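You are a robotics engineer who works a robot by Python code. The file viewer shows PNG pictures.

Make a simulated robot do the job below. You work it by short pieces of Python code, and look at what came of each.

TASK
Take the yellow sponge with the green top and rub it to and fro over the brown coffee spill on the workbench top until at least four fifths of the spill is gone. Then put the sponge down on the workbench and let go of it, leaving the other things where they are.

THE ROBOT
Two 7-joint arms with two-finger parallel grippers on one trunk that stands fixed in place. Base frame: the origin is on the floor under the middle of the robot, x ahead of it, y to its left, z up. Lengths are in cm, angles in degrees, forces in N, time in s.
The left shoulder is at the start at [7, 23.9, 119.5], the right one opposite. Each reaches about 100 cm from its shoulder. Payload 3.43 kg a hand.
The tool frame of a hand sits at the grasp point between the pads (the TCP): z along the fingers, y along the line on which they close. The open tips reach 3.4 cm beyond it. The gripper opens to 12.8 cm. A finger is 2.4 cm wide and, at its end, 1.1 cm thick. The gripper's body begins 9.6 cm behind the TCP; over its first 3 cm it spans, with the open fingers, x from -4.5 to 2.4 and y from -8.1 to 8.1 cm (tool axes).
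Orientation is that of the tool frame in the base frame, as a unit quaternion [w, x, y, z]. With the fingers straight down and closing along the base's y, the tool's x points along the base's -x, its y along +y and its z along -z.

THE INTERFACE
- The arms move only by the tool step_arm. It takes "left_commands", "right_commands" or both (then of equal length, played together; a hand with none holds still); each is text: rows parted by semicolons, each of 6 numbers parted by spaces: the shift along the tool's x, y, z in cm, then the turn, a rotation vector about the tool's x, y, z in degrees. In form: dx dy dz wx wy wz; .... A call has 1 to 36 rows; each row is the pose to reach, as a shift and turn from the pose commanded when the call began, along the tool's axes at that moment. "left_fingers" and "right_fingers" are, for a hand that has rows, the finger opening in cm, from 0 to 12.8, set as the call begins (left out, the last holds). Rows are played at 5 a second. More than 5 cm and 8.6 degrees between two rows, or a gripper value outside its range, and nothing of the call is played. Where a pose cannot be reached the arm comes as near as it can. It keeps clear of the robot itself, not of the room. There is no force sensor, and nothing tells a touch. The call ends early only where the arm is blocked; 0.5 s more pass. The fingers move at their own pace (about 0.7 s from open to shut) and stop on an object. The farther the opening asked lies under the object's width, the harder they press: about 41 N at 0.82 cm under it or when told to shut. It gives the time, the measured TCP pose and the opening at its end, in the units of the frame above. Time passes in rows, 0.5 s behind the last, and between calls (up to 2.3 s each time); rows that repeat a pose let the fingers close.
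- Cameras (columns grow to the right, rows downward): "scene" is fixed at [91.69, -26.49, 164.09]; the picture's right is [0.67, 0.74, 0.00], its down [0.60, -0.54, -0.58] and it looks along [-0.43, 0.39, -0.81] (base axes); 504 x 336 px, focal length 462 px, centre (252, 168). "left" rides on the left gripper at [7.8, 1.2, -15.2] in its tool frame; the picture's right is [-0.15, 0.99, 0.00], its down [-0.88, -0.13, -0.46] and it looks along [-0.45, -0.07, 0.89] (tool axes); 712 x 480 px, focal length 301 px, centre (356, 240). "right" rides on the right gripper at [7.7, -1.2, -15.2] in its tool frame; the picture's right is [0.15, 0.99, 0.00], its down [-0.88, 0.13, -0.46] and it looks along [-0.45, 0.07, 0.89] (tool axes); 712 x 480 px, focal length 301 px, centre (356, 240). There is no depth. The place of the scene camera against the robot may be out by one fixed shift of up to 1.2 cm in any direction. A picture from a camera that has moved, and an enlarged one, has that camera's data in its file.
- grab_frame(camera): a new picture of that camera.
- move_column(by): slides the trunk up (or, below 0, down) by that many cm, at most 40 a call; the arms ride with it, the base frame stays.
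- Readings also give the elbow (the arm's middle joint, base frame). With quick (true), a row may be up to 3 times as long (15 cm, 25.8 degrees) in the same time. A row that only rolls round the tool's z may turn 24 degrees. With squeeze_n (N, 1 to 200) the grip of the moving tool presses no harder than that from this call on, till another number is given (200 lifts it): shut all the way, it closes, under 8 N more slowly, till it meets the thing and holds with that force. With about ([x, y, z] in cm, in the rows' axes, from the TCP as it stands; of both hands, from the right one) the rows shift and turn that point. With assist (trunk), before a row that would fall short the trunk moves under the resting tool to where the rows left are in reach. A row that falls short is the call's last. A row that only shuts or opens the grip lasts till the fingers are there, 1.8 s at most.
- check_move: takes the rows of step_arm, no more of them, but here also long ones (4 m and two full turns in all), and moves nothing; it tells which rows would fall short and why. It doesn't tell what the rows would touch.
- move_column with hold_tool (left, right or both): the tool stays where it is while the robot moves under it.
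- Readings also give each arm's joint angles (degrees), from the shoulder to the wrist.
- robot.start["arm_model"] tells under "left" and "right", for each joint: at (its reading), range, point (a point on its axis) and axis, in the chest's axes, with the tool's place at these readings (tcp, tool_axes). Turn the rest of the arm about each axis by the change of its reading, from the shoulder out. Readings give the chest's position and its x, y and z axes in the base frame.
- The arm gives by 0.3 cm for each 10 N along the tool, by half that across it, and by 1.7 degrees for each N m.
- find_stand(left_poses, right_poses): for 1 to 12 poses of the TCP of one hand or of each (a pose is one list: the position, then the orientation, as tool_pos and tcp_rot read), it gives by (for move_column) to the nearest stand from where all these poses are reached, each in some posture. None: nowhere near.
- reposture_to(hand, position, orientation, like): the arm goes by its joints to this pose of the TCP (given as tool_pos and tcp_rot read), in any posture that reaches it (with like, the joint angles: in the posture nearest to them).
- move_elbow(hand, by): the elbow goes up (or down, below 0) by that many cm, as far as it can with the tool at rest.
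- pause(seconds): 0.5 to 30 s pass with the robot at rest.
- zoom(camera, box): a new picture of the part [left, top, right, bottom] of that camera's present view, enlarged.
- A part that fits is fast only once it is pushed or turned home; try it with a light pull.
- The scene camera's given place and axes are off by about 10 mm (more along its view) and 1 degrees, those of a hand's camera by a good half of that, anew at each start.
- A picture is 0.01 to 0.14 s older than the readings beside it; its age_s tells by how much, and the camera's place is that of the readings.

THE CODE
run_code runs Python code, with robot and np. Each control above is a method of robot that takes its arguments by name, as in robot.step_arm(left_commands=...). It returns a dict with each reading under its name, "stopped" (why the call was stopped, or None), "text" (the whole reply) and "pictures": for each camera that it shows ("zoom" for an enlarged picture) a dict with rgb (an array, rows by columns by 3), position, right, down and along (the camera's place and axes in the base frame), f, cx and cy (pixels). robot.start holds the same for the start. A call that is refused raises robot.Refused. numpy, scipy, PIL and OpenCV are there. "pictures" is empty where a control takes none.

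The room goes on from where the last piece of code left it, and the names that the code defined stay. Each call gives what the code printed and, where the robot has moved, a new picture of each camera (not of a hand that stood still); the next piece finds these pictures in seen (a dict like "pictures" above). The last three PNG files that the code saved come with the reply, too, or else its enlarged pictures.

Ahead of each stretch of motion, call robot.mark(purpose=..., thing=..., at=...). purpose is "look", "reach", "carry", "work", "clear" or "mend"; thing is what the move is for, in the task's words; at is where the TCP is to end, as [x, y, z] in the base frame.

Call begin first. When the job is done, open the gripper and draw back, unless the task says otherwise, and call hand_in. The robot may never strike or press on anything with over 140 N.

Request:
begin()

```text
The code runs in /workdir/runs/start0.
t: 0.0
left_tool_pos: [55.51, 23.39, 116.09]
left_tcp_rot: [0.0, 0.0, 1.0, 0.0]
left_opening: 12.78
left_joint angles: [105.4, 43.4, -78.9, 105.2, -73.0, 107.4, -114.5]
left_elbow: [39.23, 50.98, 129.16]
right_tool_pos: [55.82, -22.46, 117.18]
right_tcp_rot: [0.0, 0.0, 1.0, 0.0]
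right_opening: 12.82
right_joint angles: [102.9, 41.3, -73.9, 103.7, -73.9, 111.1, -113.2]
right_elbow: [40.38, -49.53, 128.12]
trunk travel left (down, up): [-67.5, 26.5]
chest position: [0.5, 0.01, 119.41]
chest axes: [[1.0, 0.0, -0.0042], [0.0, 1.0, 0.0], [0.0042, 0.0, 1.0]]
at 0 s; pictures: scene, right, left
```

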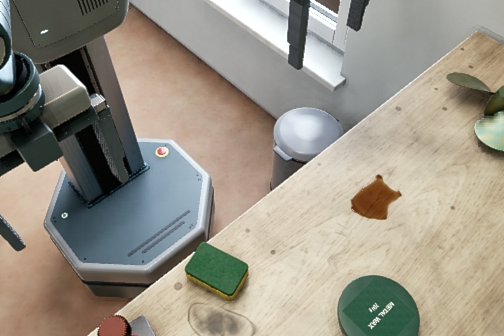

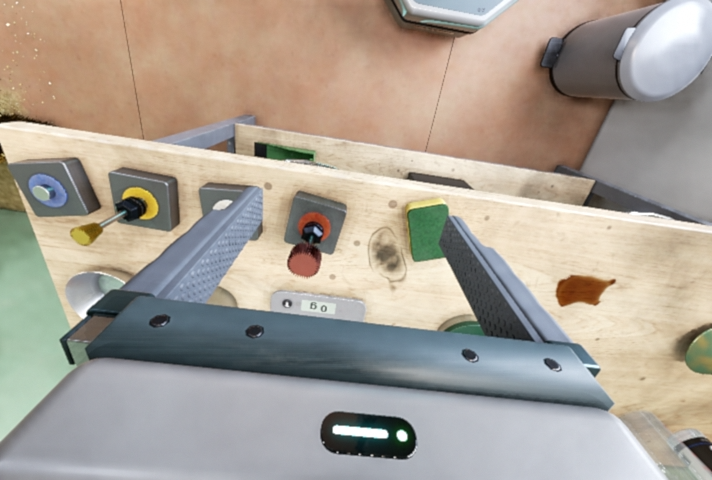

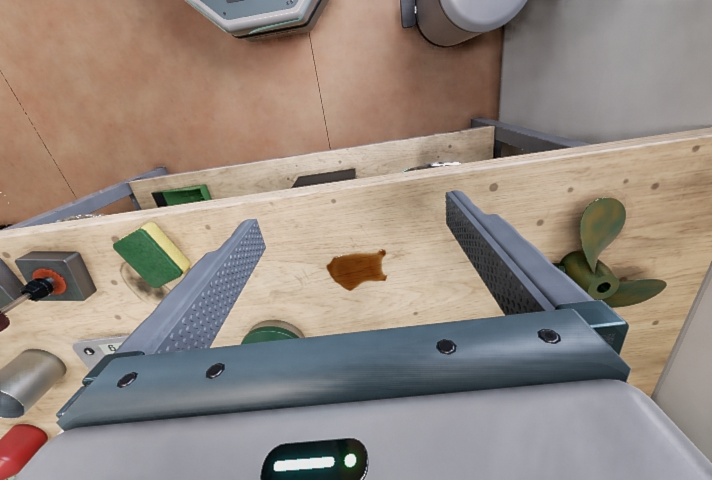

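```python
import numpy as np
from PIL import Image
S=robot.start
print(S.keys())
for k,v in S['pictures'].items():
    print(k,{a:(b if a!='rgb' else b.shape) for a,b in v.items()})
print(S['arm_model'])
z1=robot.zoom(camera='scene',box=[165,220,285,320])
z2=robot.zoom(camera='right',box=[380,175,490,285])
z3=robot.zoom(camera='left',box=[100,205,210,305])
for z in (z1,z2,z3):
    v=z['pictures']['zoom'];print({a:(b if a!='rgb' else b.shape) for a,b in v.items()})
```

```text
dict_keys(['stopped', 'text', 't', 'left_tool_pos', 'left_tcp_rot', 'left_opening', 'left_joint angles', 'left_elbow', 'right_tool_pos', 'right_tcp_rot', 'right_opening', 'right_joint angles', 'right_elbow', 'trunk travel left (down, up)', 'chest position', 'chest axes', 'pictures', 'arm_model'])
scene {'position': array([ 91.69, -26.49, 164.09]), 'right': array([0.669 , 0.7433, 0.    ]), 'down': array([ 0.605 , -0.5445, -0.5809]), 'along': array([-0.4318,  0.3886, -0.814 ]), 'f': 461.6, 'cx': 252.0, 'cy': 168.0, 'age_s': 0.031, 'rgb': (336, 504, 3)}
right {'position': array([ 48.15, -23.67, 132.36]), 'right': array([-1.470e-01,  9.892e-01, -1.000e-04]), 'down': array([0.8806, 0.131 , 0.4554]), 'along': array([ 0.4505,  0.0669, -0.8902]), 'f': 301.4, 'cx': 356.0, 'cy': 240.0, 'age_s': 0.024, 'rgb': (480, 712, 3)}
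left {'position': array([ 47.72,  24.46, 131.38]), 'right': array([1.456e-01, 9.894e-01, 3.000e-04]), 'down': array([ 0.8804, -0.1297,  0.4562]), 'along': array([ 0.4514, -0.0662, -0.8899]), 'f': 301.4, 'cx': 356.0, 'cy': 240.0, 'age_s': 0.037, 'rgb': (480, 712, 3)}
{'left': {'at': [105.42, 43.42, -78.95, 105.23, -73.01, 107.4, -114.47], 'range': [[-66.0, 170.0], [-23.0, 147.0], [-147.0, 147.0], [2.0, 144.0], [-164.0, 164.0], [-115.0, 115.0], [-172.0, 172.0]], 'point': [[6.5, 16.32, 0.06], [6.5, 23.94, 0.06], [15.48, 32.77, 2.59], [38.41, 51.06, 9.66], [45.36, 43.26, 13.85], [54.36, 23.38, 20.77], [54.4, 23.38, 15.27]], 'axis': [[0.0, -1.0, 0.0], [-0.27, 0.0, 0.9629], [-0.6993, -0.6874, -0.1961], [0.3918, -0.1392, -0.9094], [-0.3931, 0.8684, -0.3023], [0.91, 0.4145, 0.0074], [-0.0082, 0.0001, 1.0]], 'slides': [False, False, False, False, False, False, False], 'tcp': [54.55, 23.38, -2.83], 'tool_axes': [[-1.0, -0.0003, -0.0082], [-0.0003, 1.0, -0.0001], [0.0082, -0.0001, -1.0]]}, 'right': {'at': [102.95, 41.3, -73.88, 103.66, -73.95, 111.08, -113.25], 'range': [[-66.0, 170.0], [-23.0, 147.0], [-147.0, 147.0], [2.0, 144.0], [-164.0, 164.0], [-115.0, 115.0], [-172.0, 172.0]], 'point': [[6.5, -16.33, 0.06], [6.5, -23.95, 0.06], [15.9, -32.43, 2.26], [39.64, -49.87, 8.76], [46.32, -42.18, 13.53], [54.69, -22.56, 21.83], [54.74, -22.56, 16.33]], 'axis': [[0.0, -1.0, 0.0], [0.2282, 0.0, -0.9736], [0.7314, -0.6601, 0.1714], [-0.3976, -0.2086, 0.8935], [0.3657, 0.8571, 0.3628], [-0.9187, 0.395, -0.0071], [0.0079, 0.0003, -1.0]], 'slides': [False, False, False, False, False, False, False], 'tcp': [54.88, -22.55, -1.77], 'tool_axes': [[-1.0, 0.0003, -0.0079], [0.0003, 1.0, 0.0003], [0.0079, 0.0003, -1.0]]}}
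{'position': array([ 91.69, -26.49, 164.09]), 'right': array([0.669 , 0.7433, 0.    ]), 'down': array([ 0.605 , -0.5445, -0.5809]), 'along': array([-0.4318,  0.3886, -0.814 ]), 'f': 1550.9, 'cx': 342.7, 'cy': -174.7, 'age_s': 0.031, 'rgb': (336, 504, 3)}
{'position': array([ 48.15, -23.67, 132.36]), 'right': array([-1.470e-01,  9.892e-01, -1.000e-04]), 'down': array([0.8806, 0.131 , 0.4554]), 'along': array([ 0.4505,  0.0669, -0.8902]), 'f': 1315.0, 'cx': 11.3, 'cy': 283.6, 'age_s': 0.024, 'rgb': (480, 712, 3)}
{'position': array([ 47.72,  24.46, 131.38]), 'right': array([1.456e-01, 9.894e-01, 3.000e-04]), 'down': array([ 0.8804, -0.1297,  0.4562]), 'along': array([ 0.4514, -0.0662, -0.8899]), 'f': 1446.6, 'cx': 1320.8, 'cy': 168.0, 'age_s': 0.037, 'rgb': (480, 712, 3)}
at 0 s; pictures: 002_zoom.png, 003_zoom.png, 004_zoom.png
```

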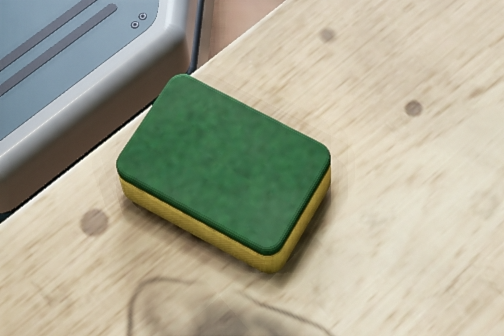

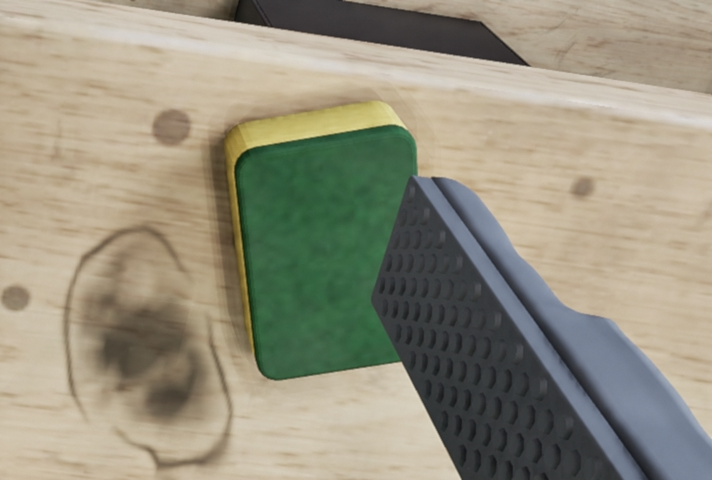

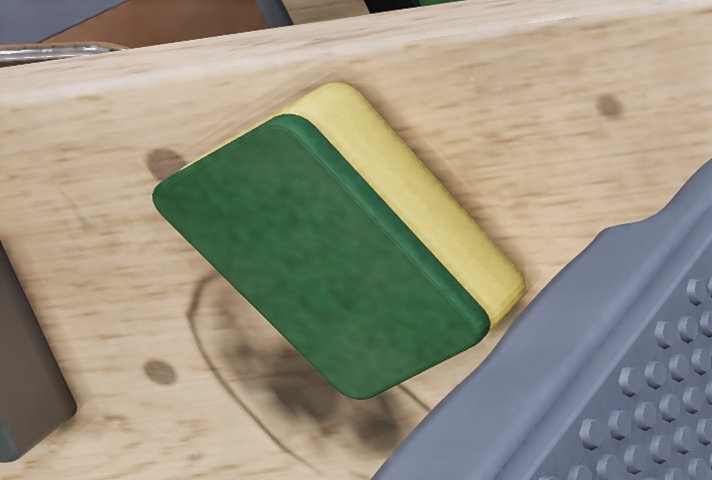

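```python
Zs,Zr,Zl=[z['pictures']['zoom'] for z in (z1,z2,z3)]
y1=robot.zoom(camera='scene',box=[315,155,435,235])
y2=robot.zoom(camera='right',box=[525,250,645,330])
y3=robot.zoom(camera='left',box=[297,230,417,310])
Ys,Yr,Yl=[z['pictures']['zoom'] for z in (y1,y2,y3)]
def ray(c,u,v):
    d=c['along']+c['right']*(u-c['cx'])/c['f']+c['down']*(v-c['cy'])/c['f']
    return np.array(c['position'],float),d/np.linalg.norm(d)
def tri(*obs):
    A=np.zeros((3,3));b=np.zeros(3);R=[]
    for c,u,v in obs:
        p,d=ray(c,u,v);M=np.eye(3)-np.outer(d,d);A+=M;b+=M@p;R.append((p,M))
    x=np.linalg.solve(A,b)
    return x.round(2),[round(float(np.linalg.norm(M@(x-p))),2) for p,M in R]
def onz(c,u,v,z):
    p,d=ray(c,u,v);return (p+d*(z-p[2])/d[2]).round(2)
def proj(c,P):
    d=np.array(P,float)-c['position'];w=d@c['along']
    return np.array([c['cx']+c['f']*(d@c['right'])/w,c['cy']+c['f']*(d@c['down'])/w])
print('knot1',tri((Zs,94,221),(Zr,171,127),(Zl,165,163)),tri((Zr,171,127),(Zl,165,163)))
print('knot2',tri((Zs,413,108),(Zr,582,187),(Zl,609,105)),tri((Zr,582,187),(Zl,609,105)))
print('knot3',tri((Zr,15,298),(Zl,160,372)))
```

```text
knot1 (array([ 62.74, -16.  ,  89.93]), [0.8, 0.13, 0.7]) (array([ 63.22, -15.85,  89.36]), [0.14, 0.14])
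knot2 (array([65.09, -0.33, 87.26]), [2.39, 1.28, 1.83]) (array([63.38, -0.89, 89.19]), [0.16, 0.16])
knot3 (array([ 70.81, -20.19,  89.29]), [0.26, 0.26])
at 0 s; pictures: 005_zoom.png, 006_zoom.png, 007_zoom.png
```

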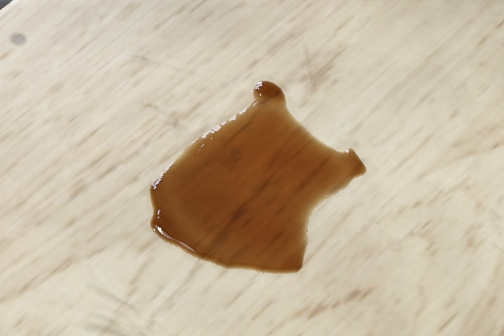

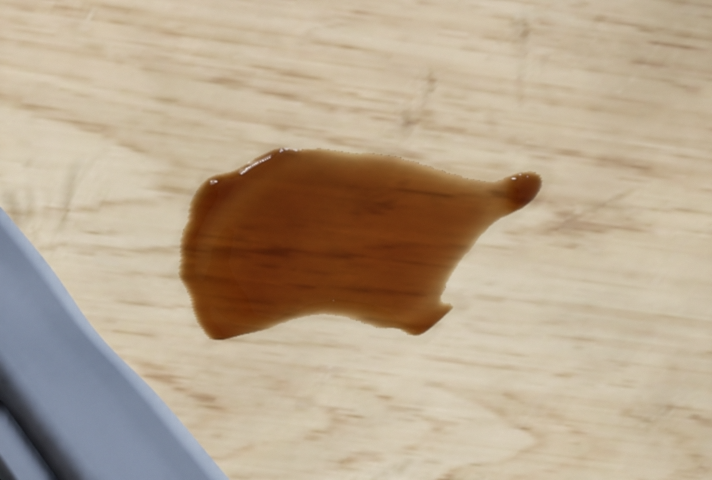

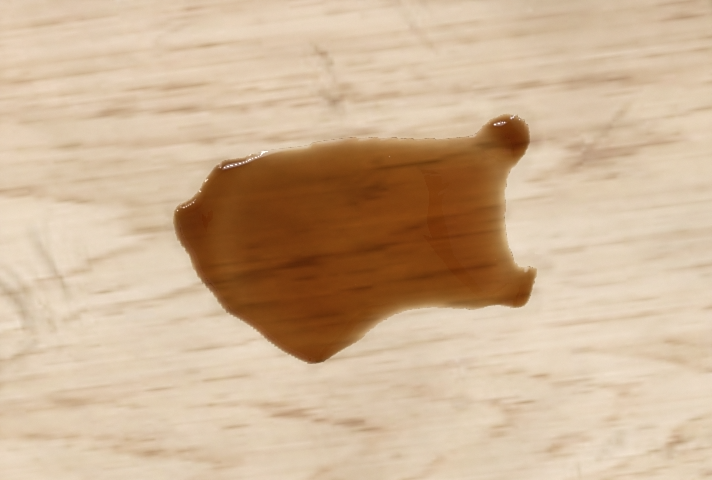

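```python
print('knot2',tri((Zs,327,35),(Zr,582,187),(Zl,609,105)))
for n,(s,r,l) in {'blob':((267,92),(524,187),(507,133)),'corner':((300,271),(217,338),(315,362)),'tip2':((366,171),(418,334),(522,306)),'tip3':((351,149),(451,306),(535,268))}.items():
    print(n,tri((Ys,*s),(Yr,*r),(Yl,*l)),tri((Yr,*r),(Yl,*l)),tri((Ys,*s),(Yl,*l)),tri((Ys,*s),(Yr,*r)))
# sponge top corners
def inter(a,b,c,d):
    l1=np.cross([*a,1],[*b,1]);l2=np.cross([*c,1],[*d,1]);p=np.cross(l1,l2);return p[:2]/p[2]
for z in (91.5,92,92.5,93):
    print(z)
    print(' s',[onz(Zs,*p,z)[:2] for p in [(112,168),(177,70),(336,152),(274,259)]])
    print(' r',[onz(Zr,*p,z)[:2] for p in [(233,152),(414,121),(424,358),(260,383)]])
    print(' l',[onz(Zl,*p,z)[:2] for p in [(146,194),(283,110),(490,337),(356,407)]])
import cv2
for nm,c in (('s',Ys),('r',Yr),('l',Yl)):
    hsv=cv2.cvtColor(c['rgb'],cv2.COLOR_RGB2HSV)
    m=((hsv[...,1]>130)&(hsv[...,0]<25)).astype(np.uint8)
    cs,_=cv2.findContours(m,cv2.RETR_EXTERNAL,cv2.CHAIN_APPROX_NONE)
    cc=max(cs,key=cv2.contourArea)[:,0]
    P=np.array([onz(c,u,v,89.3) for u,v in cc])
    print(nm,P.min(0),P.max(0),cv2.contourArea(P[:,:2].astype(np.float32)))
```

```text
knot2 (array([62.8 , -0.94, 90.  ]), [0.68, 0.4, 0.67])
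blob (array([71.01, 25.01, 90.07]), [0.72, 0.83, 0.36]) (array([71.75, 25.2 , 88.93]), [0.24, 0.24]) (array([70.77, 25.12, 91.01]), [0.08, 0.08]) (array([70.86, 24.86, 90.05]), [0.76, 0.76])
corner (array([77.76, 18.87, 89.84]), [0.63, 0.76, 0.35]) (array([78.45, 18.87, 88.95]), [0.3, 0.3]) (array([77.55, 19.05, 90.63]), [0.05, 0.05]) (array([77.62, 18.85, 89.68]), [0.67, 0.67])
tip2 (array([76.63, 24.89, 89.97]), [0.76, 0.89, 0.34]) (array([77.45, 25.02, 88.85]), [0.29, 0.29]) (array([76.35, 25.02, 90.92]), [0.01, 0.01]) (array([76.5 , 24.89, 89.8 ]), [0.81, 0.81])
tip3 (array([75.47, 25.36, 89.94]), [0.77, 0.89, 0.32]) (array([76.29, 25.53, 88.79]), [0.26, 0.26]) (array([75.18, 25.49, 90.89]), [0.0, 0.0]) (array([75.34, 25.31, 89.83]), [0.81, 0.81])
91.5
 s [array([ 61.06, -14.34]), array([59.  , -8.59]), array([67.87, -5.51]), array([ 69.96, -11.37])]
 r [array([ 62.89, -14.04]), array([60.95, -8.4 ]), array([69.62, -5.48]), array([ 71.51, -11.07])]
 l [array([ 63.5 , -14.97]), array([61.4 , -9.38]), array([70.15, -6.5 ]), array([ 72.18, -12.13])]
92
 s [array([ 61.27, -14.42]), array([59.23, -8.72]), array([68.04, -5.65]), array([ 70.11, -11.47])]
 r [array([ 62.71, -14.16]), array([60.8 , -8.59]), array([69.36, -5.71]), array([ 71.22, -11.22])]
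 l [array([ 63.3 , -14.48]), array([61.23, -8.95]), array([69.87, -6.11]), array([ 71.88, -11.67])]
92.5
 s [array([ 61.48, -14.51]), array([59.45, -8.84]), array([68.2 , -5.79]), array([ 70.26, -11.58])]
 r [array([ 62.53, -14.28]), array([60.64, -8.78]), array([69.09, -5.93]), array([ 70.94, -11.38])]
 l [array([ 63.1 , -13.98]), array([61.06, -8.53]), array([69.59, -5.72]), array([ 71.57, -11.21])]
93
 s [array([ 61.69, -14.59]), array([59.68, -8.96]), array([68.36, -5.94]), array([ 70.41, -11.68])]
 r [array([ 62.35, -14.39]), array([60.48, -8.96]), array([68.83, -6.15]), array([ 70.65, -11.53])]
 l [array([ 62.91, -13.49]), array([60.89, -8.11]), array([69.31, -5.33]), array([ 71.26, -10.75])]
s [69.75 16.63 89.3 ] [77.15 26.85 89.3 ] 52.87520106773445
r [70.82 15.34 89.3 ] [77.86 25.09 89.3 ] 48.37480115429571
l [71.28 15.78 89.3 ] [78.58 25.76 89.3 ] 51.173851091818506
at 0 s; pictures: none, as the robot has not moved
```

```python
from scipy.spatial.transform import Rotation as Rot
P0=S['pictures']
def q2R(q): return Rot.from_quat([q[1],q[2],q[3],q[0]])
def R2q(R):
    q=R.as_quat();return [float(q[3]),float(q[0]),float(q[1]),float(q[2])]
Rdown=q2R([0,0,1,0])
def Ry(yaw): return Rot.from_euler('z',yaw,degrees=True)*Rdown
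print('tin',tri((P0['scene'],378,312),(P0['left'],270,345)),onz(P0['scene'],378,312,92),onz(P0['scene'],375,276,92),onz(P0['left'],275,321,89.3))
print('prop',onz(P0['left'],600,287,93),onz(P0['left'],556,266,89.3),onz(P0['scene'],447,77,92),onz(P0['scene'],475,130,92))
print('joy',tri((P0['scene'],114,328),(P0['right'],304,262)),onz(P0['right'],347,205,91.5))
print('edge',[onz(P0['left'],*p,89.3) for p in [(100,216),(356,178),(600,143)]])
print(robot.find_stand(left_poses=[[66.3,-10,93.7]+R2q(Ry(18)),[75,12,93.3]+R2q(Ry(0)),[75,29,93.3]+R2q(Ry(0)),[77,12,93.3]+R2q(Ry(0))]))
def rows(p0,R0,poses):
    out=[]
    for p,R in poses:
        d=R0.inv().apply(np.array(p,float)-p0);w=(R0.inv()*R).as_rotvec(degrees=True)
        out.append(' '.join(f'{x:.3f}' for x in [*d,*w]))
    return '; '.join(out)
pc=np.array(S['left_tool_pos']);Rc=q2R(S['left_tcp_rot'])
r=robot.check_move(left_commands=rows(pc,Rc,[([64,2,106],Ry(13)),([66.3,-10,101],Ry(18)),([66.3,-10,93.7],Ry(18)),([66.3,-10,98],Ry(18)),([75,12,97],Ry(0)),([75,12,93.3],Ry(0)),([75,29,93.3],Ry(0)),([77,29,93.3],Ry(0)),([77,12,93.3],Ry(0))]))
print(r['text'])
a=robot.zoom(camera='scene',box=[0,0,252,260])
b=robot.zoom(camera='scene',box=[252,0,504,168])
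```

```text
tin (array([86.92,  3.57, 91.95]), [0.61, 0.61]) [87.31  4.05 92.  ] [83.19  8.36 92.  ] [83.3   4.34 89.3 ]
prop [80.85 57.96 93.  ] [78.6  53.12 89.3 ] [64.02 56.98 92.  ] [76.79 48.08 92.  ]
joy (array([ 66.46, -27.35, 103.27]), [0.48, 0.48]) [ 63.43 -22.71  91.5 ]
edge [array([ 59.42, -16.25,  89.3 ]), array([59.28, 22.77, 89.3 ]), array([59.33, 55.99, 89.3 ])]
{'stopped': None, 'text': 'by: 0.0', 'by': 0.0, 'pictures': {}}
every row is in reach
at 0 s; pictures: scene, 010_zoom.png, 011_zoom.png
```

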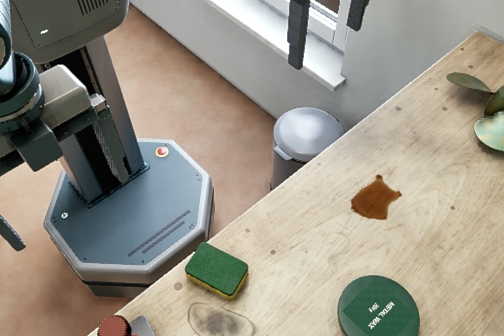

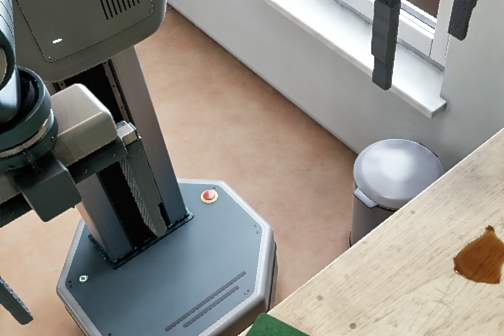

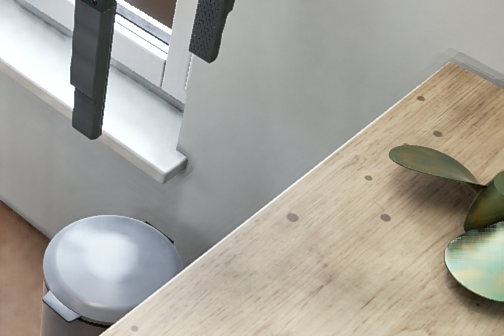

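```python
from scipy.interpolate import CubicSpline
def ease(t): return 0.5-0.5*np.cos(np.pi*t)
def path(pts,yaws,n):
    pts=np.array(pts,float);s=np.r_[0,np.cumsum(np.linalg.norm(np.diff(pts,axis=0),axis=1))];s/=s[-1]
    cs=CubicSpline(s,pts,bc_type='natural');cy=CubicSpline(s,yaws,bc_type='natural')
    return [(cs(ease(i/n)),Ry(float(cy(ease(i/n))))) for i in range(1,n+1)]
pl=np.array(S['left_tool_pos']);Rl=q2R(S['left_tcp_rot'])
pr=np.array(S['right_tool_pos']);Rr=q2R(S['right_tcp_rot'])
n=15
L=path([pl,[63.5,4,108.5],[66.3,-10,101]],[0,11,18.3],n)
Rp=[(pr+np.array([-2,-8,0])*ease(min(1,i/8)),Rr) for i in range(1,n+1)]
print(robot.check_move(left_commands=rows(pl,Rl,L),right_commands=rows(pr,Rr,Rp))['text'])
robot.mark(purpose='reach',thing='yellow sponge with the green top',at=[66.3,-10,101])
r=robot.step_arm(left_commands=rows(pl,Rl,L),right_commands=rows(pr,Rr,Rp),left_fingers=10.0)
print(r['text'])
cmdp,cmdR=L[-1]
```

```text
every row is in reach
t: 4.2
left_tool_pos: [66.26, -9.97, 101.09]
left_tcp_rot: [-0.001, -0.158, 0.987, 0.0]
left_opening: 10.0
left_joint angles: [97.9, -1.2, -94.7, 65.6, -80.9, 88.6, -95.4]
left_elbow: [49.47, 19.71, 125.22]
right_tool_pos: [53.53, -30.46, 117.35]
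right_tcp_rot: [-0.001, 0.0, 1.0, 0.001]
right_opening: 12.82
right_joint angles: [114.8, 52.4, -89.6, 107.1, -69.4, 104.3, -122.6]
right_elbow: [32.97, -55.9, 131.66]
left joints allow a turn about the tool's z of: [70.0, -290.0]
right joints allow a turn about the tool's z of: [310.0, -50.0]
trunk travel left (down, up): [-67.5, 26.5]
chest position: [0.47, -0.11, 119.59]
chest axes: [[1.0, 0.0, -0.0044], [0.0, 1.0, 0.0016], [0.0044, -0.0016, 1.0]]
at 4 s; pictures: scene, right, left
```

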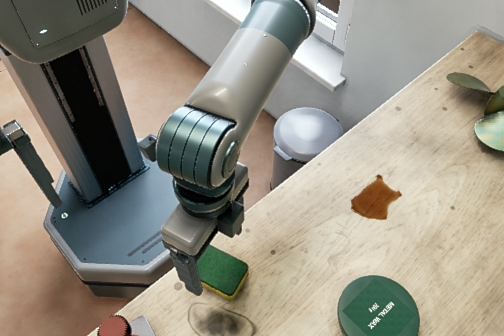

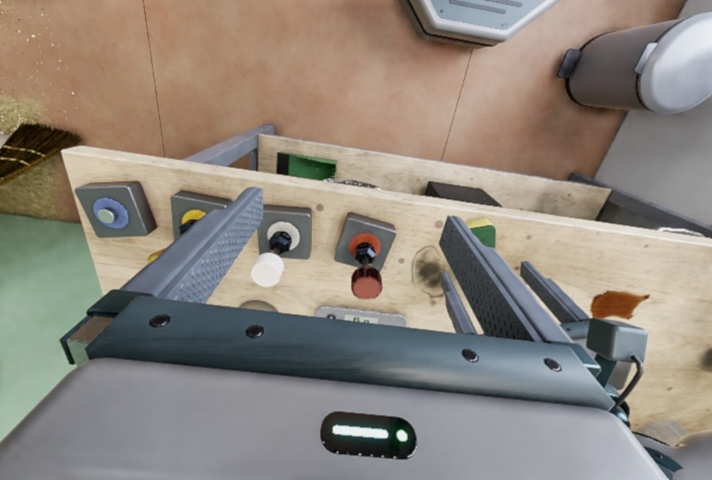

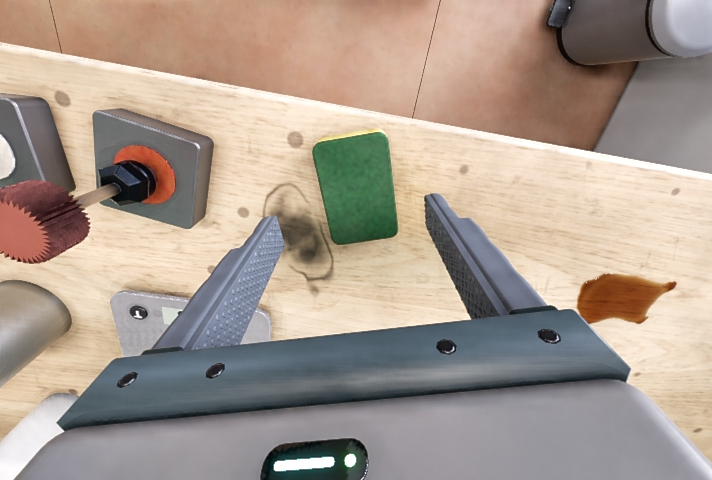

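```python
P1=dict(seen)
Z1=robot.zoom(camera='left',box=[260,110,460,260])['pictures']['zoom']
print({a:b for a,b in Z1.items() if a!='rgb'})
print({a:b for a,b in P1['left'].items() if a!='rgb'})
Y1=robot.zoom(camera='left',box=[565,255,685,335])['pictures']['zoom']
```

```text
{'position': array([ 58.57, -11.27, 116.34]), 'right': array([-1.698e-01,  9.855e-01, -2.000e-04]), 'down': array([0.877 , 0.1513, 0.4559]), 'along': array([ 0.4494,  0.0772, -0.89  ]), 'f': 964.4, 'cx': 343.2, 'cy': 416.0, 'age_s': 0.044}
{'position': array([ 58.57, -11.27, 116.34]), 'right': array([-1.698e-01,  9.855e-01, -2.000e-04]), 'down': array([0.877 , 0.1513, 0.4559]), 'along': array([ 0.4494,  0.0772, -0.89  ]), 'f': 301.4, 'cx': 356.0, 'cy': 240.0, 'age_s': 0.044}
at 4 s; pictures: 016_zoom.png, 017_zoom.png
```

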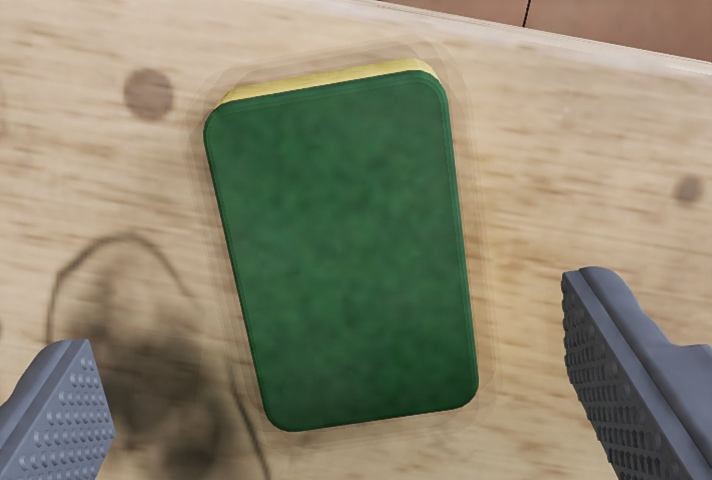

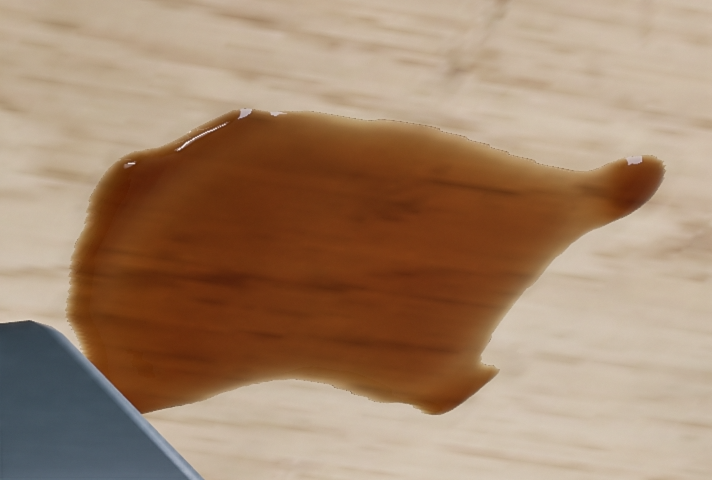

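```python
from scipy.optimize import least_squares
L0,R0,S0,L1,R1=P0['left'],P0['right'],P0['scene'],P1['left'],P1['right']
feat={
 'k1':[('s',Zs,94,221),('r',Zr,171,127),('l',Zl,165,163),('l',Z1,149,94)],
 'k2':[('s',Zs,327,35),('r',Zr,582,187),('l',Zl,609,105),('l',Z1,688,189)],
 'k3':[('r',Zr,15,298),('l',Zl,160,372),('l',L1,243.5,212.5)],
 'blob':[('s',Ys,267,92),('r',Yr,524,187),('l',Yl,507,133),('l',Y1,638,182)],
 'tip2':[('s',Ys,366,171),('r',Yr,418,334),('l',Yl,522,306),('l',Y1,440,414)],
 'tip3':[('s',Ys,351,149),('r',Yr,451,306),('l',Yl,535,268),('l',Y1,498,370)],
 'corner':[('s',Ys,300,271),('r',Yr,217,338),('l',Yl,315,362)],
}
def adj(c,e):
    B=np.array([c['right'],c['down'],c['along']]).T
    B2=B@Rot.from_rotvec(np.radians(e[3:])).as_matrix()
    d=dict(c);d['position']=np.array(c['position'])+B@e[:3];d['right'],d['down'],d['along']=B2.T;return d
def fit(feat):
    names=list(feat)
    x0=np.r_[np.zeros(18),89.3,np.concatenate([onz(*feat[n][-1][1:],89.3)[:2] for n in names])]
    def res(x):
        E={'l':x[:6],'r':x[6:12],'s':x[12:18]};o=[]
        for i,n in enumerate(names):
            P=[*x[19+2*i:21+2*i],x[18]]
            for k,c,u,v in feat[n]:
                o+=list((proj(adj(c,E[k]),P)-[u,v])/c['f']/0.002)
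        o+=list(x[:6]/[.35,.35,.35,.4,.4,.4])+list(x[6:12]/[.35,.35,.35,.4,.4,.4])+list(x[12:18]/[.8,.8,1.2,.7,.7,.7])
        return np.array(o)
    s=least_squares(res,x0);cov=np.linalg.inv(s.jac.T@s.jac)
    print('z',s.x[18],'+-',np.sqrt(cov[18,18]),'cost',s.cost);print(s.x[:18].reshape(3,6).round(2));print(dict(zip(names,s.x[19:].reshape(-1,2).round(2).tolist())))
    return s.x
X=fit(feat);El=X[:6];Er=X[6:12];Es=X[12:18];zt=X[18]
c1=[inter((203,135),(266,415),(230,102),(410,71)),inter((449,105),(479,380),(230,102),(410,71)),inter((449,105),(479,380),(295,432),(460,408)),inter((203,135),(266,415),(295,432),(460,408))]
for z in (91.5,92,92.5):
    C=np.array([onz(adj(Z1,El),*p,z)[:2] for p in c1]);print(z,C.tolist(),C.mean(0),np.linalg.norm(C-np.roll(C,1,0),axis=1),np.degrees(np.arctan2(*((C[2]+C[3]-C[0]-C[1])[::-1]))))
    print('  l0',[onz(adj(Zl,El),*p,z)[:2].tolist() for p in [(146,194),(283,110),(490,337),(356,407)]])
    print('  r0',[onz(adj(Zr,Er),*p,z)[:2].tolist() for p in [(233,152),(414,121),(424,358),(260,383)]])
    print('  s0',[onz(adj(Zs,Es),*p,z)[:2].tolist() for p in [(112,168),(177,70),(336,152),(274,259)]])
# finger tips check
p=np.array(r['left_tool_pos']);R=q2R(r['left_tcp_rot'])
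for t in ([1.2,-5,3.4],[-1.2,-5,3.4],[1.2,5,3.4],[-1.2,5,3.4]): print(t,proj(Z1,p+R.apply(t)),proj(adj(Z1,El),p+R.apply(t)))
```

```text
z 89.59489152729378 +- 0.32611609992500706 cost 7.556997401853907
[[ 0.16 -0.14  0.04  0.08 -0.17 -0.16]
 [-0.08  0.12 -0.32 -0.33  0.36 -0.21]
 [ 0.61  0.56  2.51 -0.42  0.24 -0.09]]
{'k1': [63.27, -15.64], 'k2': [63.27, -0.7], 'k3': [70.81, -19.95], 'blob': [71.35, 25.31], 'tip2': [76.97, 25.08], 'tip3': [75.78, 25.54], 'corner': [78.08, 19.03]}
91.5 [[63.08, -14.11], [61.05, -8.29], [69.86, -5.23], [71.9, -11.05]] [66.4725 -9.67  ] [9.33573779 6.16387054 9.3262908  6.16717115] 19.14370641675883
  l0 [[63.39, -14.94], [61.28, -9.34], [70.01, -6.43], [72.06, -12.07]]
  r0 [[63.18, -13.74], [61.19, -8.04], [69.97, -5.01], [71.91, -10.66]]
  s0 [[62.42, -13.75], [60.46, -8.21], [68.98, -5.23], [70.99, -10.88]]
92 [[62.99, -14.05], [61.0, -8.34], [69.63, -5.35], [71.62, -11.05]] [66.31   -9.6975] [9.13656938 6.04683388 9.13329075 6.03739182] 19.139085147018736
  l0 [[63.2, -14.45], [61.11, -8.91], [69.73, -6.03], [71.75, -11.6]]
  r0 [[63.0, -13.86], [61.03, -8.23], [69.7, -5.24], [71.62, -10.82]]
  s0 [[62.63, -13.83], [60.68, -8.34], [69.14, -5.37], [71.13, -10.98]]
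92.5 [[62.89, -13.99], [60.94, -8.4], [69.4, -5.47], [71.35, -11.05]] [66.145  -9.7275] [8.95629388 5.92035472 8.95301625 5.91091363] 19.133026372769404
  l0 [[63.0, -13.95], [60.94, -8.48], [69.45, -5.64], [71.44, -11.14]]
  r0 [[62.81, -13.98], [60.87, -8.42], [69.44, -5.46], [71.33, -10.98]]
  s0 [[62.84, -13.91], [60.9, -8.46], [69.3, -5.51], [71.28, -11.09]]
[1.2, -5, 3.4] [ 94.5287446  320.56022751] [ 89.74861133 327.89744008]
[-1.2, -5, 3.4] [123.481374   422.28462803] [118.81479771 429.48023284]
[1.2, 5, 3.4] [580.89051191 252.23629073] [577.0102705  260.88335544]
[-1.2, 5, 3.4] [584.83807939 360.96663556] [581.08778096 369.54316594]
at 4 s; pictures: none, as the robot has not moved
```

```python
def go(poses,**k):
    global cmdp,cmdR
    r=robot.step_arm(left_commands=rows(np.array(cmdp),cmdR,poses),**k)
    cmdp,cmdR=np.array(poses[-1][0],float),poses[-1][1]
    print({a:r[a] for a in ('stopped','t','left_tool_pos','left_tcp_rot','left_opening','left_joint angles')})
    return r
g=np.array([66.15,-9.7,93.85])
robot.mark(purpose='reach',thing='yellow sponge with the green top',at=g.tolist())
p0=np.array(cmdp)
r=go([(p0+(g-p0)*ease(i/5),Ry(18.3+0.8*ease(i/5))) for i in range(1,6)])
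if r['stopped'] is None:
    r=go([(g,Ry(19.1))],left_fingers=0,squeeze_n=30)
print(r['text'])
```

```text
{'stopped': None, 't': 5.7, 'left_tool_pos': [66.12, -9.73, 93.86], 'left_tcp_rot': [-0.002, -0.165, 0.986, 0.001], 'left_opening': 10.0, 'left_joint angles': [92.5, -0.8, -97.6, 67.0, -84.7, 84.0, -93.4]}
{'stopped': None, 't': 8.7, 'left_tool_pos': [66.11, -9.77, 93.99], 'left_tcp_rot': [-0.002, -0.165, 0.986, 0.002], 'left_opening': 2.45, 'left_joint angles': [92.6, -0.9, -97.6, 66.9, -84.7, 84.1, -93.5]}
t: 8.7
left_tool_pos: [66.11, -9.77, 93.99]
left_tcp_rot: [-0.002, -0.165, 0.986, 0.002]
left_opening: 2.45
left_joint angles: [92.6, -0.9, -97.6, 66.9, -84.7, 84.1, -93.5]
left_elbow: [49.74, 19.9, 121.12]
right_tool_pos: [53.58, -30.5, 117.33]
right_tcp_rot: [-0.001, 0.0, 1.0, 0.001]
right_opening: 12.82
right_joint angles: [114.8, 52.4, -89.6, 107.0, -69.4, 104.3, -122.8]
right_elbow: [32.97, -55.9, 131.66]
left joints allow a turn about the tool's z of: [70.0, -270.0]
trunk travel left (down, up): [-67.5, 26.5]
chest position: [0.46, -0.13, 119.59]
chest axes: [[1.0, 0.0, -0.0043], [0.0, 1.0, 0.0017], [0.0043, -0.0017, 1.0]]
at 9 s; pictures: scene, left
```

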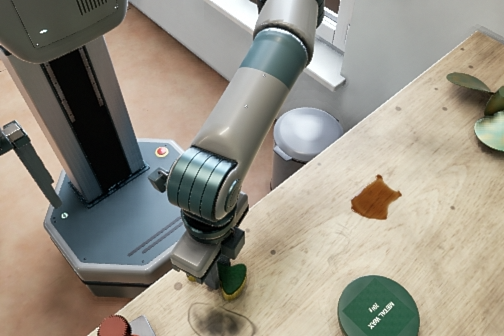

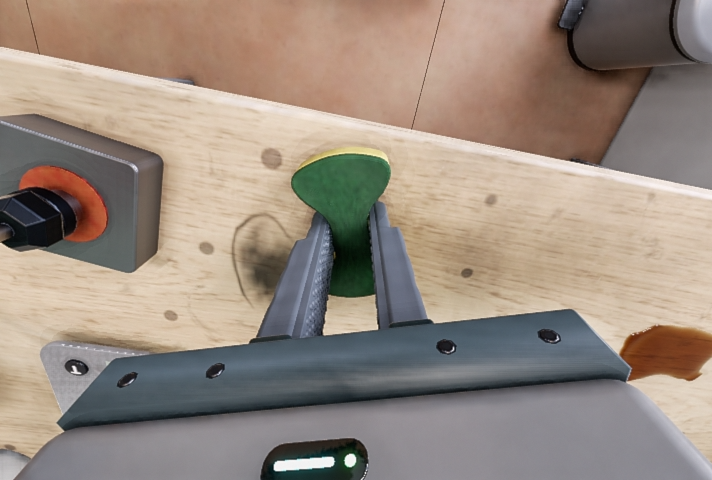

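```python
P2=dict(seen)
a=robot.zoom(camera='left',box=[250,130,450,320])
b=robot.zoom(camera='scene',box=[170,240,270,315])
c=robot.zoom(camera='right',box=[420,195,560,290])
```

```text
at 9 s; pictures: 021_zoom.png, 022_zoom.png, 023_zoom.png
```

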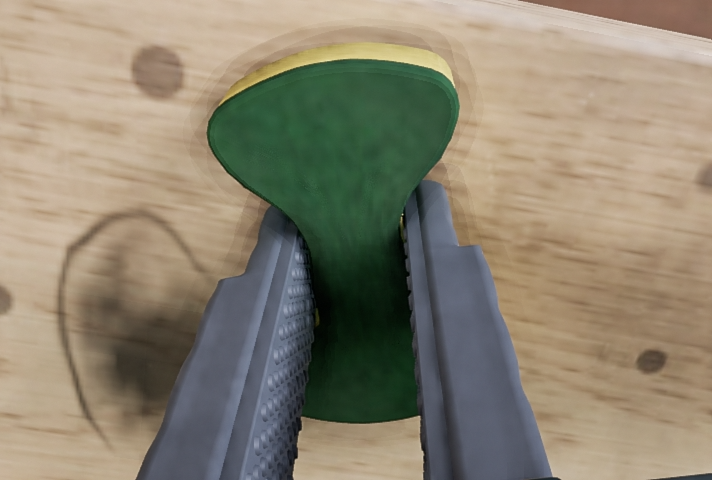

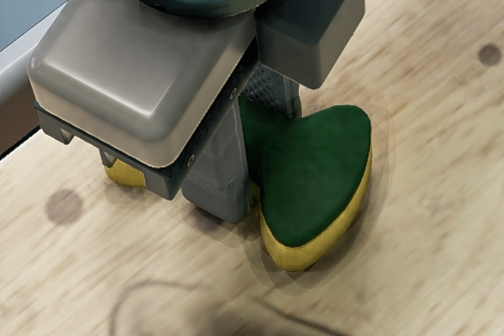

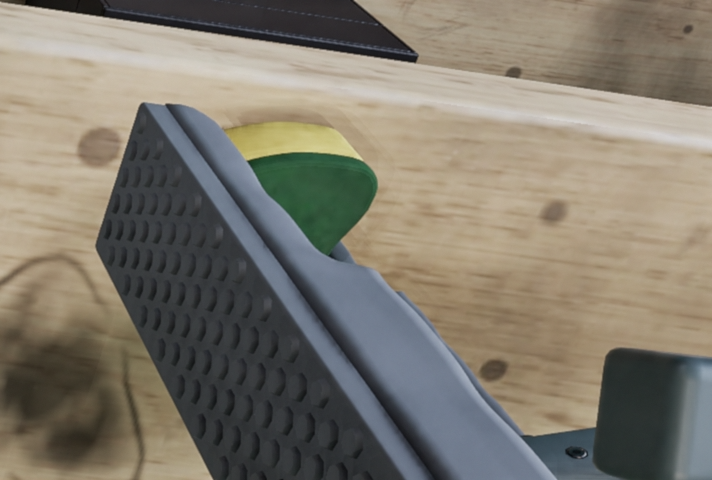

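```python
A2=a['pictures']['zoom']
feat['k1'].append(('l',A2,158,71));feat['k2'].append(('l',P2['left'],491,200));feat['k3'].append(('l',P2['left'],206,248))
X=fit(feat);El=X[:6];Er=X[6:12];Es=X[12:18];zt=X[18]
def outline(c,E,z=None,thr=130):
    hsv=cv2.cvtColor(c['rgb'],cv2.COLOR_RGB2HSV)
    m=((hsv[...,1]>thr)&(hsv[...,0]<25)).astype(np.uint8)
    cs,_=cv2.findContours(m,cv2.RETR_EXTERNAL,cv2.CHAIN_APPROX_NONE)
    cc=max(cs,key=cv2.contourArea)[:,0]
    return np.array([onz(adj(c,E),u,v,zt) for u,v in cc])
O=outline(Yl,El);print(O.min(0),O.max(0))
tgt=[74.5,12.5,93.55]
robot.mark(purpose='carry',thing='yellow sponge with the green top',at=tgt)
Lp=path([cmdp,[66.5,-8.8,96.6],[70,1.5,98.5],[74.1,11.3,96.4],tgt],[19.1,18,9.5,1,0],14)
r=go(Lp)
```

```text
z 89.52290025735577 +- 0.306047296575368 cost 10.524473062453836
[[ 0.19 -0.1   0.09  0.16 -0.23 -0.22]
 [-0.13  0.13 -0.33 -0.31  0.33 -0.26]
 [ 0.61  0.59  2.53 -0.45  0.22 -0.14]]
{'k1': [63.3, -15.69], 'k2': [63.31, -0.73], 'k3': [70.84, -20.03], 'blob': [71.35, 25.28], 'tip2': [76.97, 25.06], 'tip3': [75.78, 25.51], 'corner': [78.09, 19.01]}
[70.87 15.89 89.52] [78.11 25.78 89.52]
{'stopped': None, 't': 11.9, 'left_tool_pos': [74.33, 12.38, 94.0], 'left_tcp_rot': [0.002, 0.0, 1.0, 0.001], 'left_opening': 2.22, 'left_joint angles': [91.5, 19.1, -96.3, 66.5, -86.8, 85.0, -132.8]}
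at 12 s; pictures: scene, left
```

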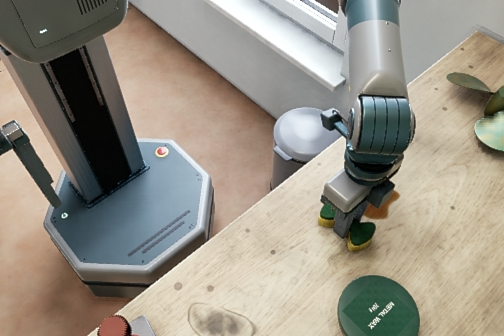

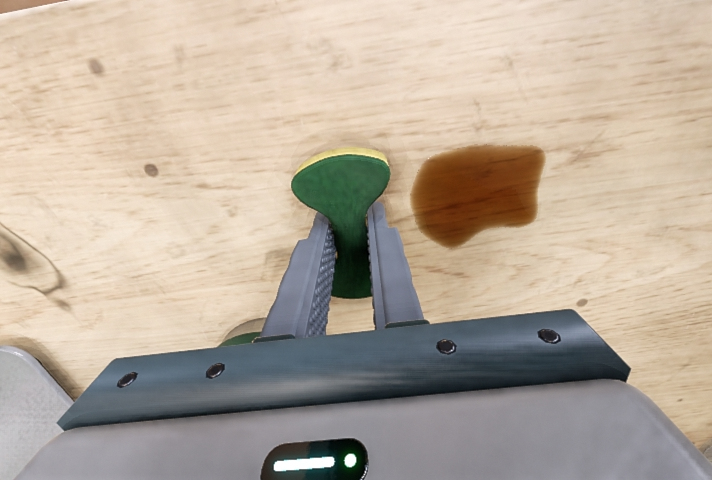

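```python
P3=dict(seen)
Y3=robot.zoom(camera='left',box=[280,110,580,310])['pictures']['zoom']
O=outline(Y3,El,thr=120);print(O.min(0),O.max(0),cv2.contourArea(O[:,:2].astype(np.float32)))
print(onz(adj(P3['left'],El),345,148,zt),onz(adj(P3['left'],El),352,298,zt+3))
b=robot.zoom(camera='scene',box=[305,170,425,260])
```

```text
[70.68 16.48 89.52] [77.78 25.01 89.52] 47.773898385588836
[69.67 12.6  89.52] [78.99 11.69 92.52]
at 12 s; pictures: 026_zoom.png, 027_zoom.png
```

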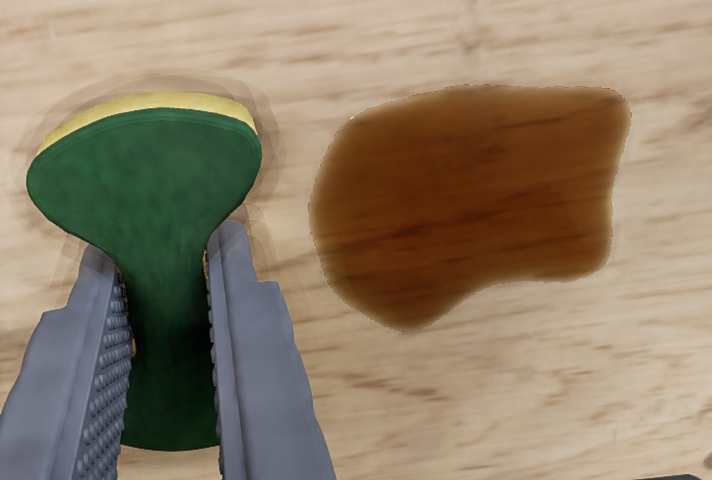

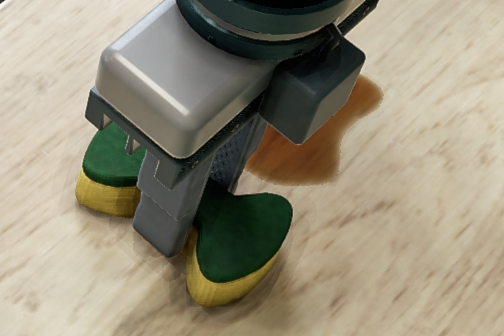

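```python
def strokes(pts,n=8):
    out=[];p=np.array(cmdp,float)
    for q in pts:
        q=np.array(q,float)
        out+=[(p+(q-p)*ease(i/n),Ry(0)) for i in range(1,n+1)];p=q
    return out
W=strokes([[74.5,28,93.55],[74.5,13,93.55],[74.5,28,93.55],[74.5,12.5,93.55]],8)
robot.mark(purpose='work',thing='brown coffee spill',at=[74.5,12.5,93.55])
r=go(W)
```

```text
{'stopped': None, 't': 18.7, 'left_tool_pos': [74.33, 12.79, 93.72], 'left_tcp_rot': [0.002, 0.0, 1.0, 0.004], 'left_opening': 2.21, 'left_joint angles': [92.4, 19.1, -97.5, 66.4, -85.7, 84.6, -133.0]}
at 19 s; pictures: scene
```

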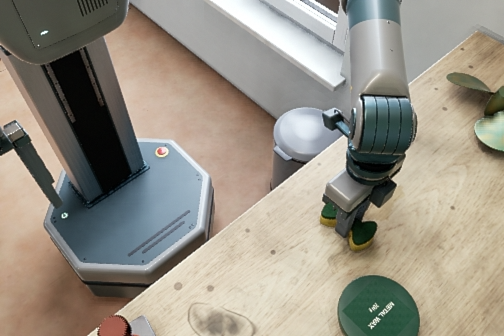

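```python
F=robot.grab_frame(camera='left')['pictures']['left']
Image.fromarray(F['rgb']).save('after.png')
Y4=robot.zoom(camera='left',box=[280,90,640,330])['pictures']['zoom'];Image.fromarray(Y4['rgb']).save('after_z.png')
b=robot.zoom(camera='scene',box=[305,150,455,260])['pictures']['zoom'];Image.fromarray(b['rgb']).save('after_s.png')
```

```text
at 19 s; pictures: after.png, after_z.png, after_s.png
```

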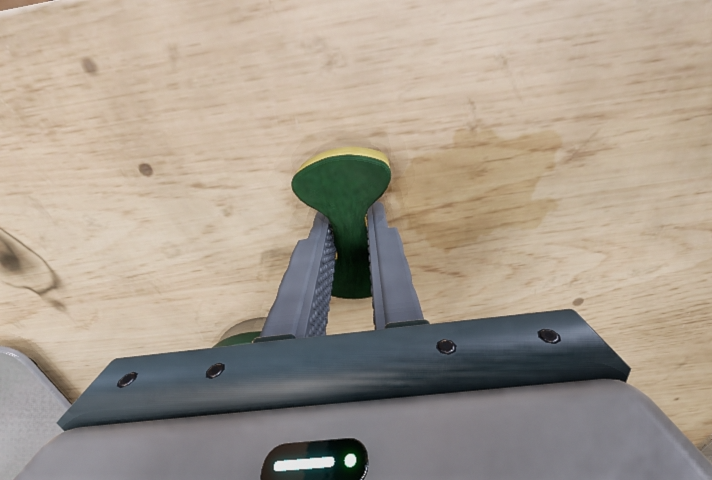

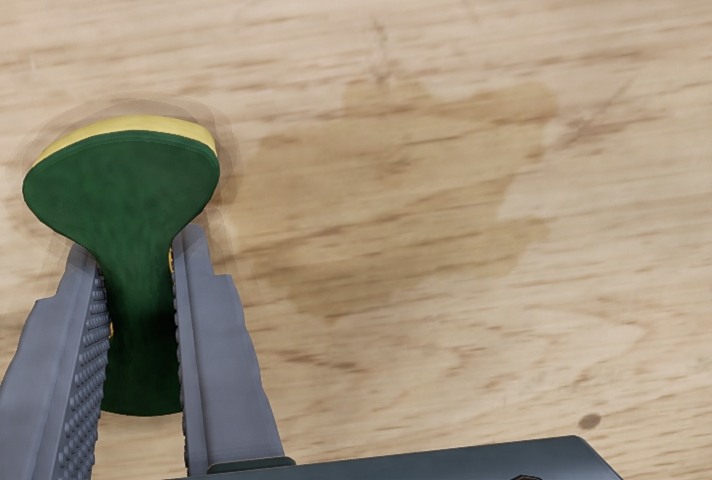

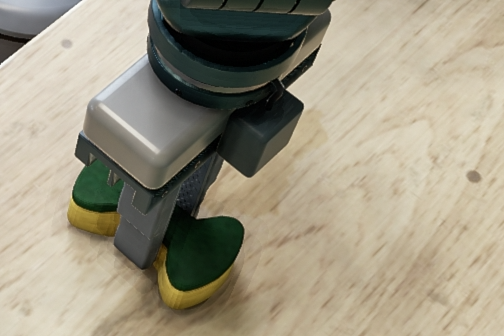

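```python
print([onz(adj(Y4,El),*p,zt)[:2].tolist() for p in [(380,78),(550,90),(550,235),(330,320),(245,150),(245,270)]])
def topview(c,E,x0=66,x1=83,y0=8,y1=34,s=20):
    xs=np.arange(x0,x1,1/s);ys=np.arange(y0,y1,1/s);XX,YY=np.meshgrid(xs,ys,indexing='ij')
    c2=adj(c,E);d=np.stack([XX,YY,np.full_like(XX,zt)],-1)-c2['position'];w=d@c2['along']
    u=c2['cx']+c2['f']*(d@c2['right'])/w;v=c2['cy']+c2['f']*(d@c2['down'])/w
    return cv2.remap(c['rgb'],(u-.5).astype(np.float32),(v-.5).astype(np.float32),cv2.INTER_LINEAR)
def col(c,P):
    u,v=proj(adj(c,El),P).astype(int);return c['rgb'][v-6:v+7,u-6:u+7].reshape(-1,3).mean(0).round()
print('before',col(P3['left'],[74,20,zt]),col(P3['left'],[74,29,zt]),'now',col(F,[74,20,zt]),col(F,[74,29,zt]))
W=strokes([[73.9,28,93.42],[73.9,12.5,93.42],[74.5,28,93.42],[74.5,11.5,93.42]],8)
robot.mark(purpose='work',thing='brown coffee spill',at=[74.5,11.5,93.42])
r=go(W)
F2=robot.grab_frame(camera='left')['pictures']['left']
print('now',col(F2,[74,20,zt]),col(F2,[74,29,zt]))
Image.fromarray(F2['rgb']).save('after2.png')
Image.fromarray(np.vstack([topview(c,El) for c in (P3['left'],F,F2)])).save('top.png')
```

```text
[[69.96, 20.74], [71.07, 25.96], [76.01, 26.73], [78.31, 19.18], [71.57, 16.49], [75.82, 16.19]]
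before [104.  47.  10.] [217. 199. 175.] now [182. 161. 128.] [194. 177. 155.]
{'stopped': None, 't': 25.5, 'left_tool_pos': [74.59, 11.64, 93.84], 'left_tcp_rot': [0.002, -0.001, 1.0, 0.005], 'left_opening': 2.21, 'left_joint angles': [90.0, 18.1, -94.4, 65.5, -88.8, 86.0, -132.5]}
now [192. 172. 141.] [206. 188. 165.]
at 25 s; pictures: scene, left, after2.png, top.png
```

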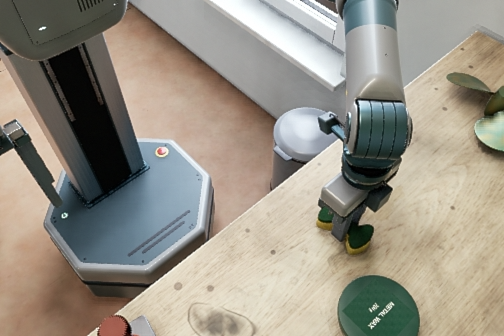

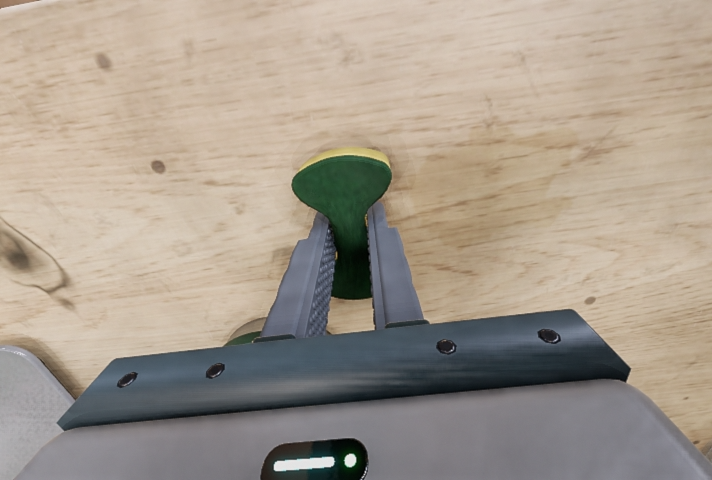

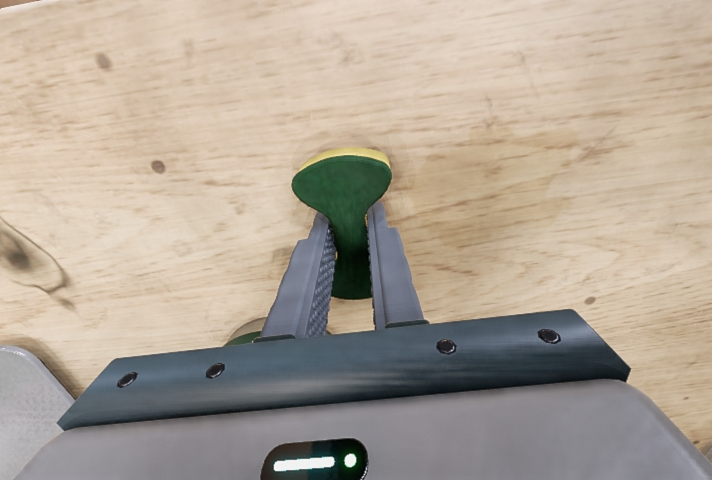

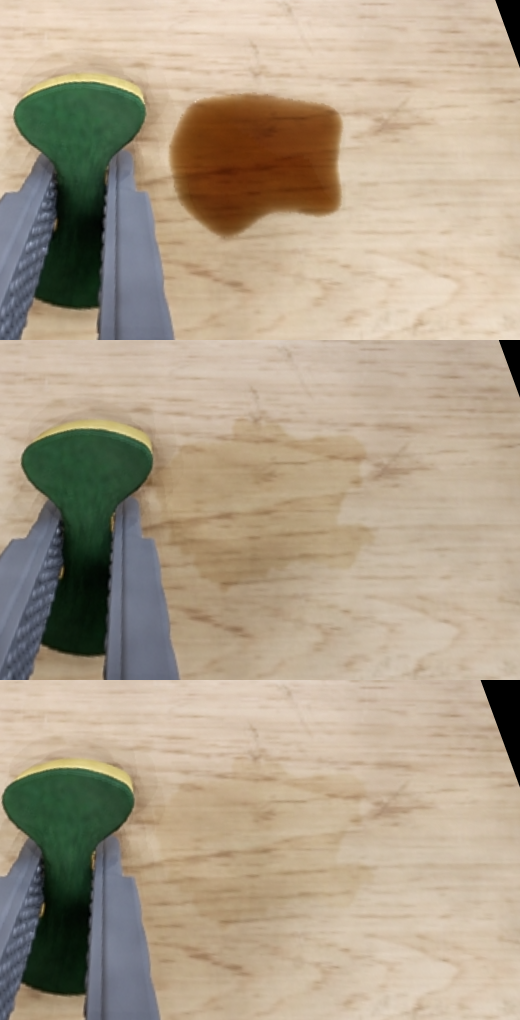

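```python
Y5=robot.zoom(camera='left',box=[280,90,640,330])['pictures']['zoom']
ims=[]
for c in (Y3,Y4,Y5):
    T=topview(c,El).astype(np.float32)+1
    D=cv2.GaussianBlur(np.log(T[...,0]/T[...,2]),(0,0),3)
    ref=np.median(np.r_[D[20:60,180:340].ravel(),D[260:290,200:340].ravel()])
    reg=D[60:260,160:400]-ref
    ok=T[60:260,160:400,0]>5
    print('ref',ref,'sum',reg[ok].sum()/400,'centre',(D[120:190,200:320]-ref).mean())
    ims.append(cv2.applyColorMap(np.clip((D-ref+0.05)/0.25*255,0,255).astype(np.uint8),cv2.COLORMAP_VIRIDIS)[...,::-1])
Image.fromarray(np.vstack(ims)).save('chroma.png');Image.fromarray(Y5['rgb']).save('z5.png')
```

```text
ref 0.15716216 sum 88.95463 centre 2.014462
ref 0.2299175 sum 15.392234 centre 0.18188491
ref 0.23608775 sum 11.17885 centre 0.12454494
at 25 s; pictures: chroma.png, z5.png
```

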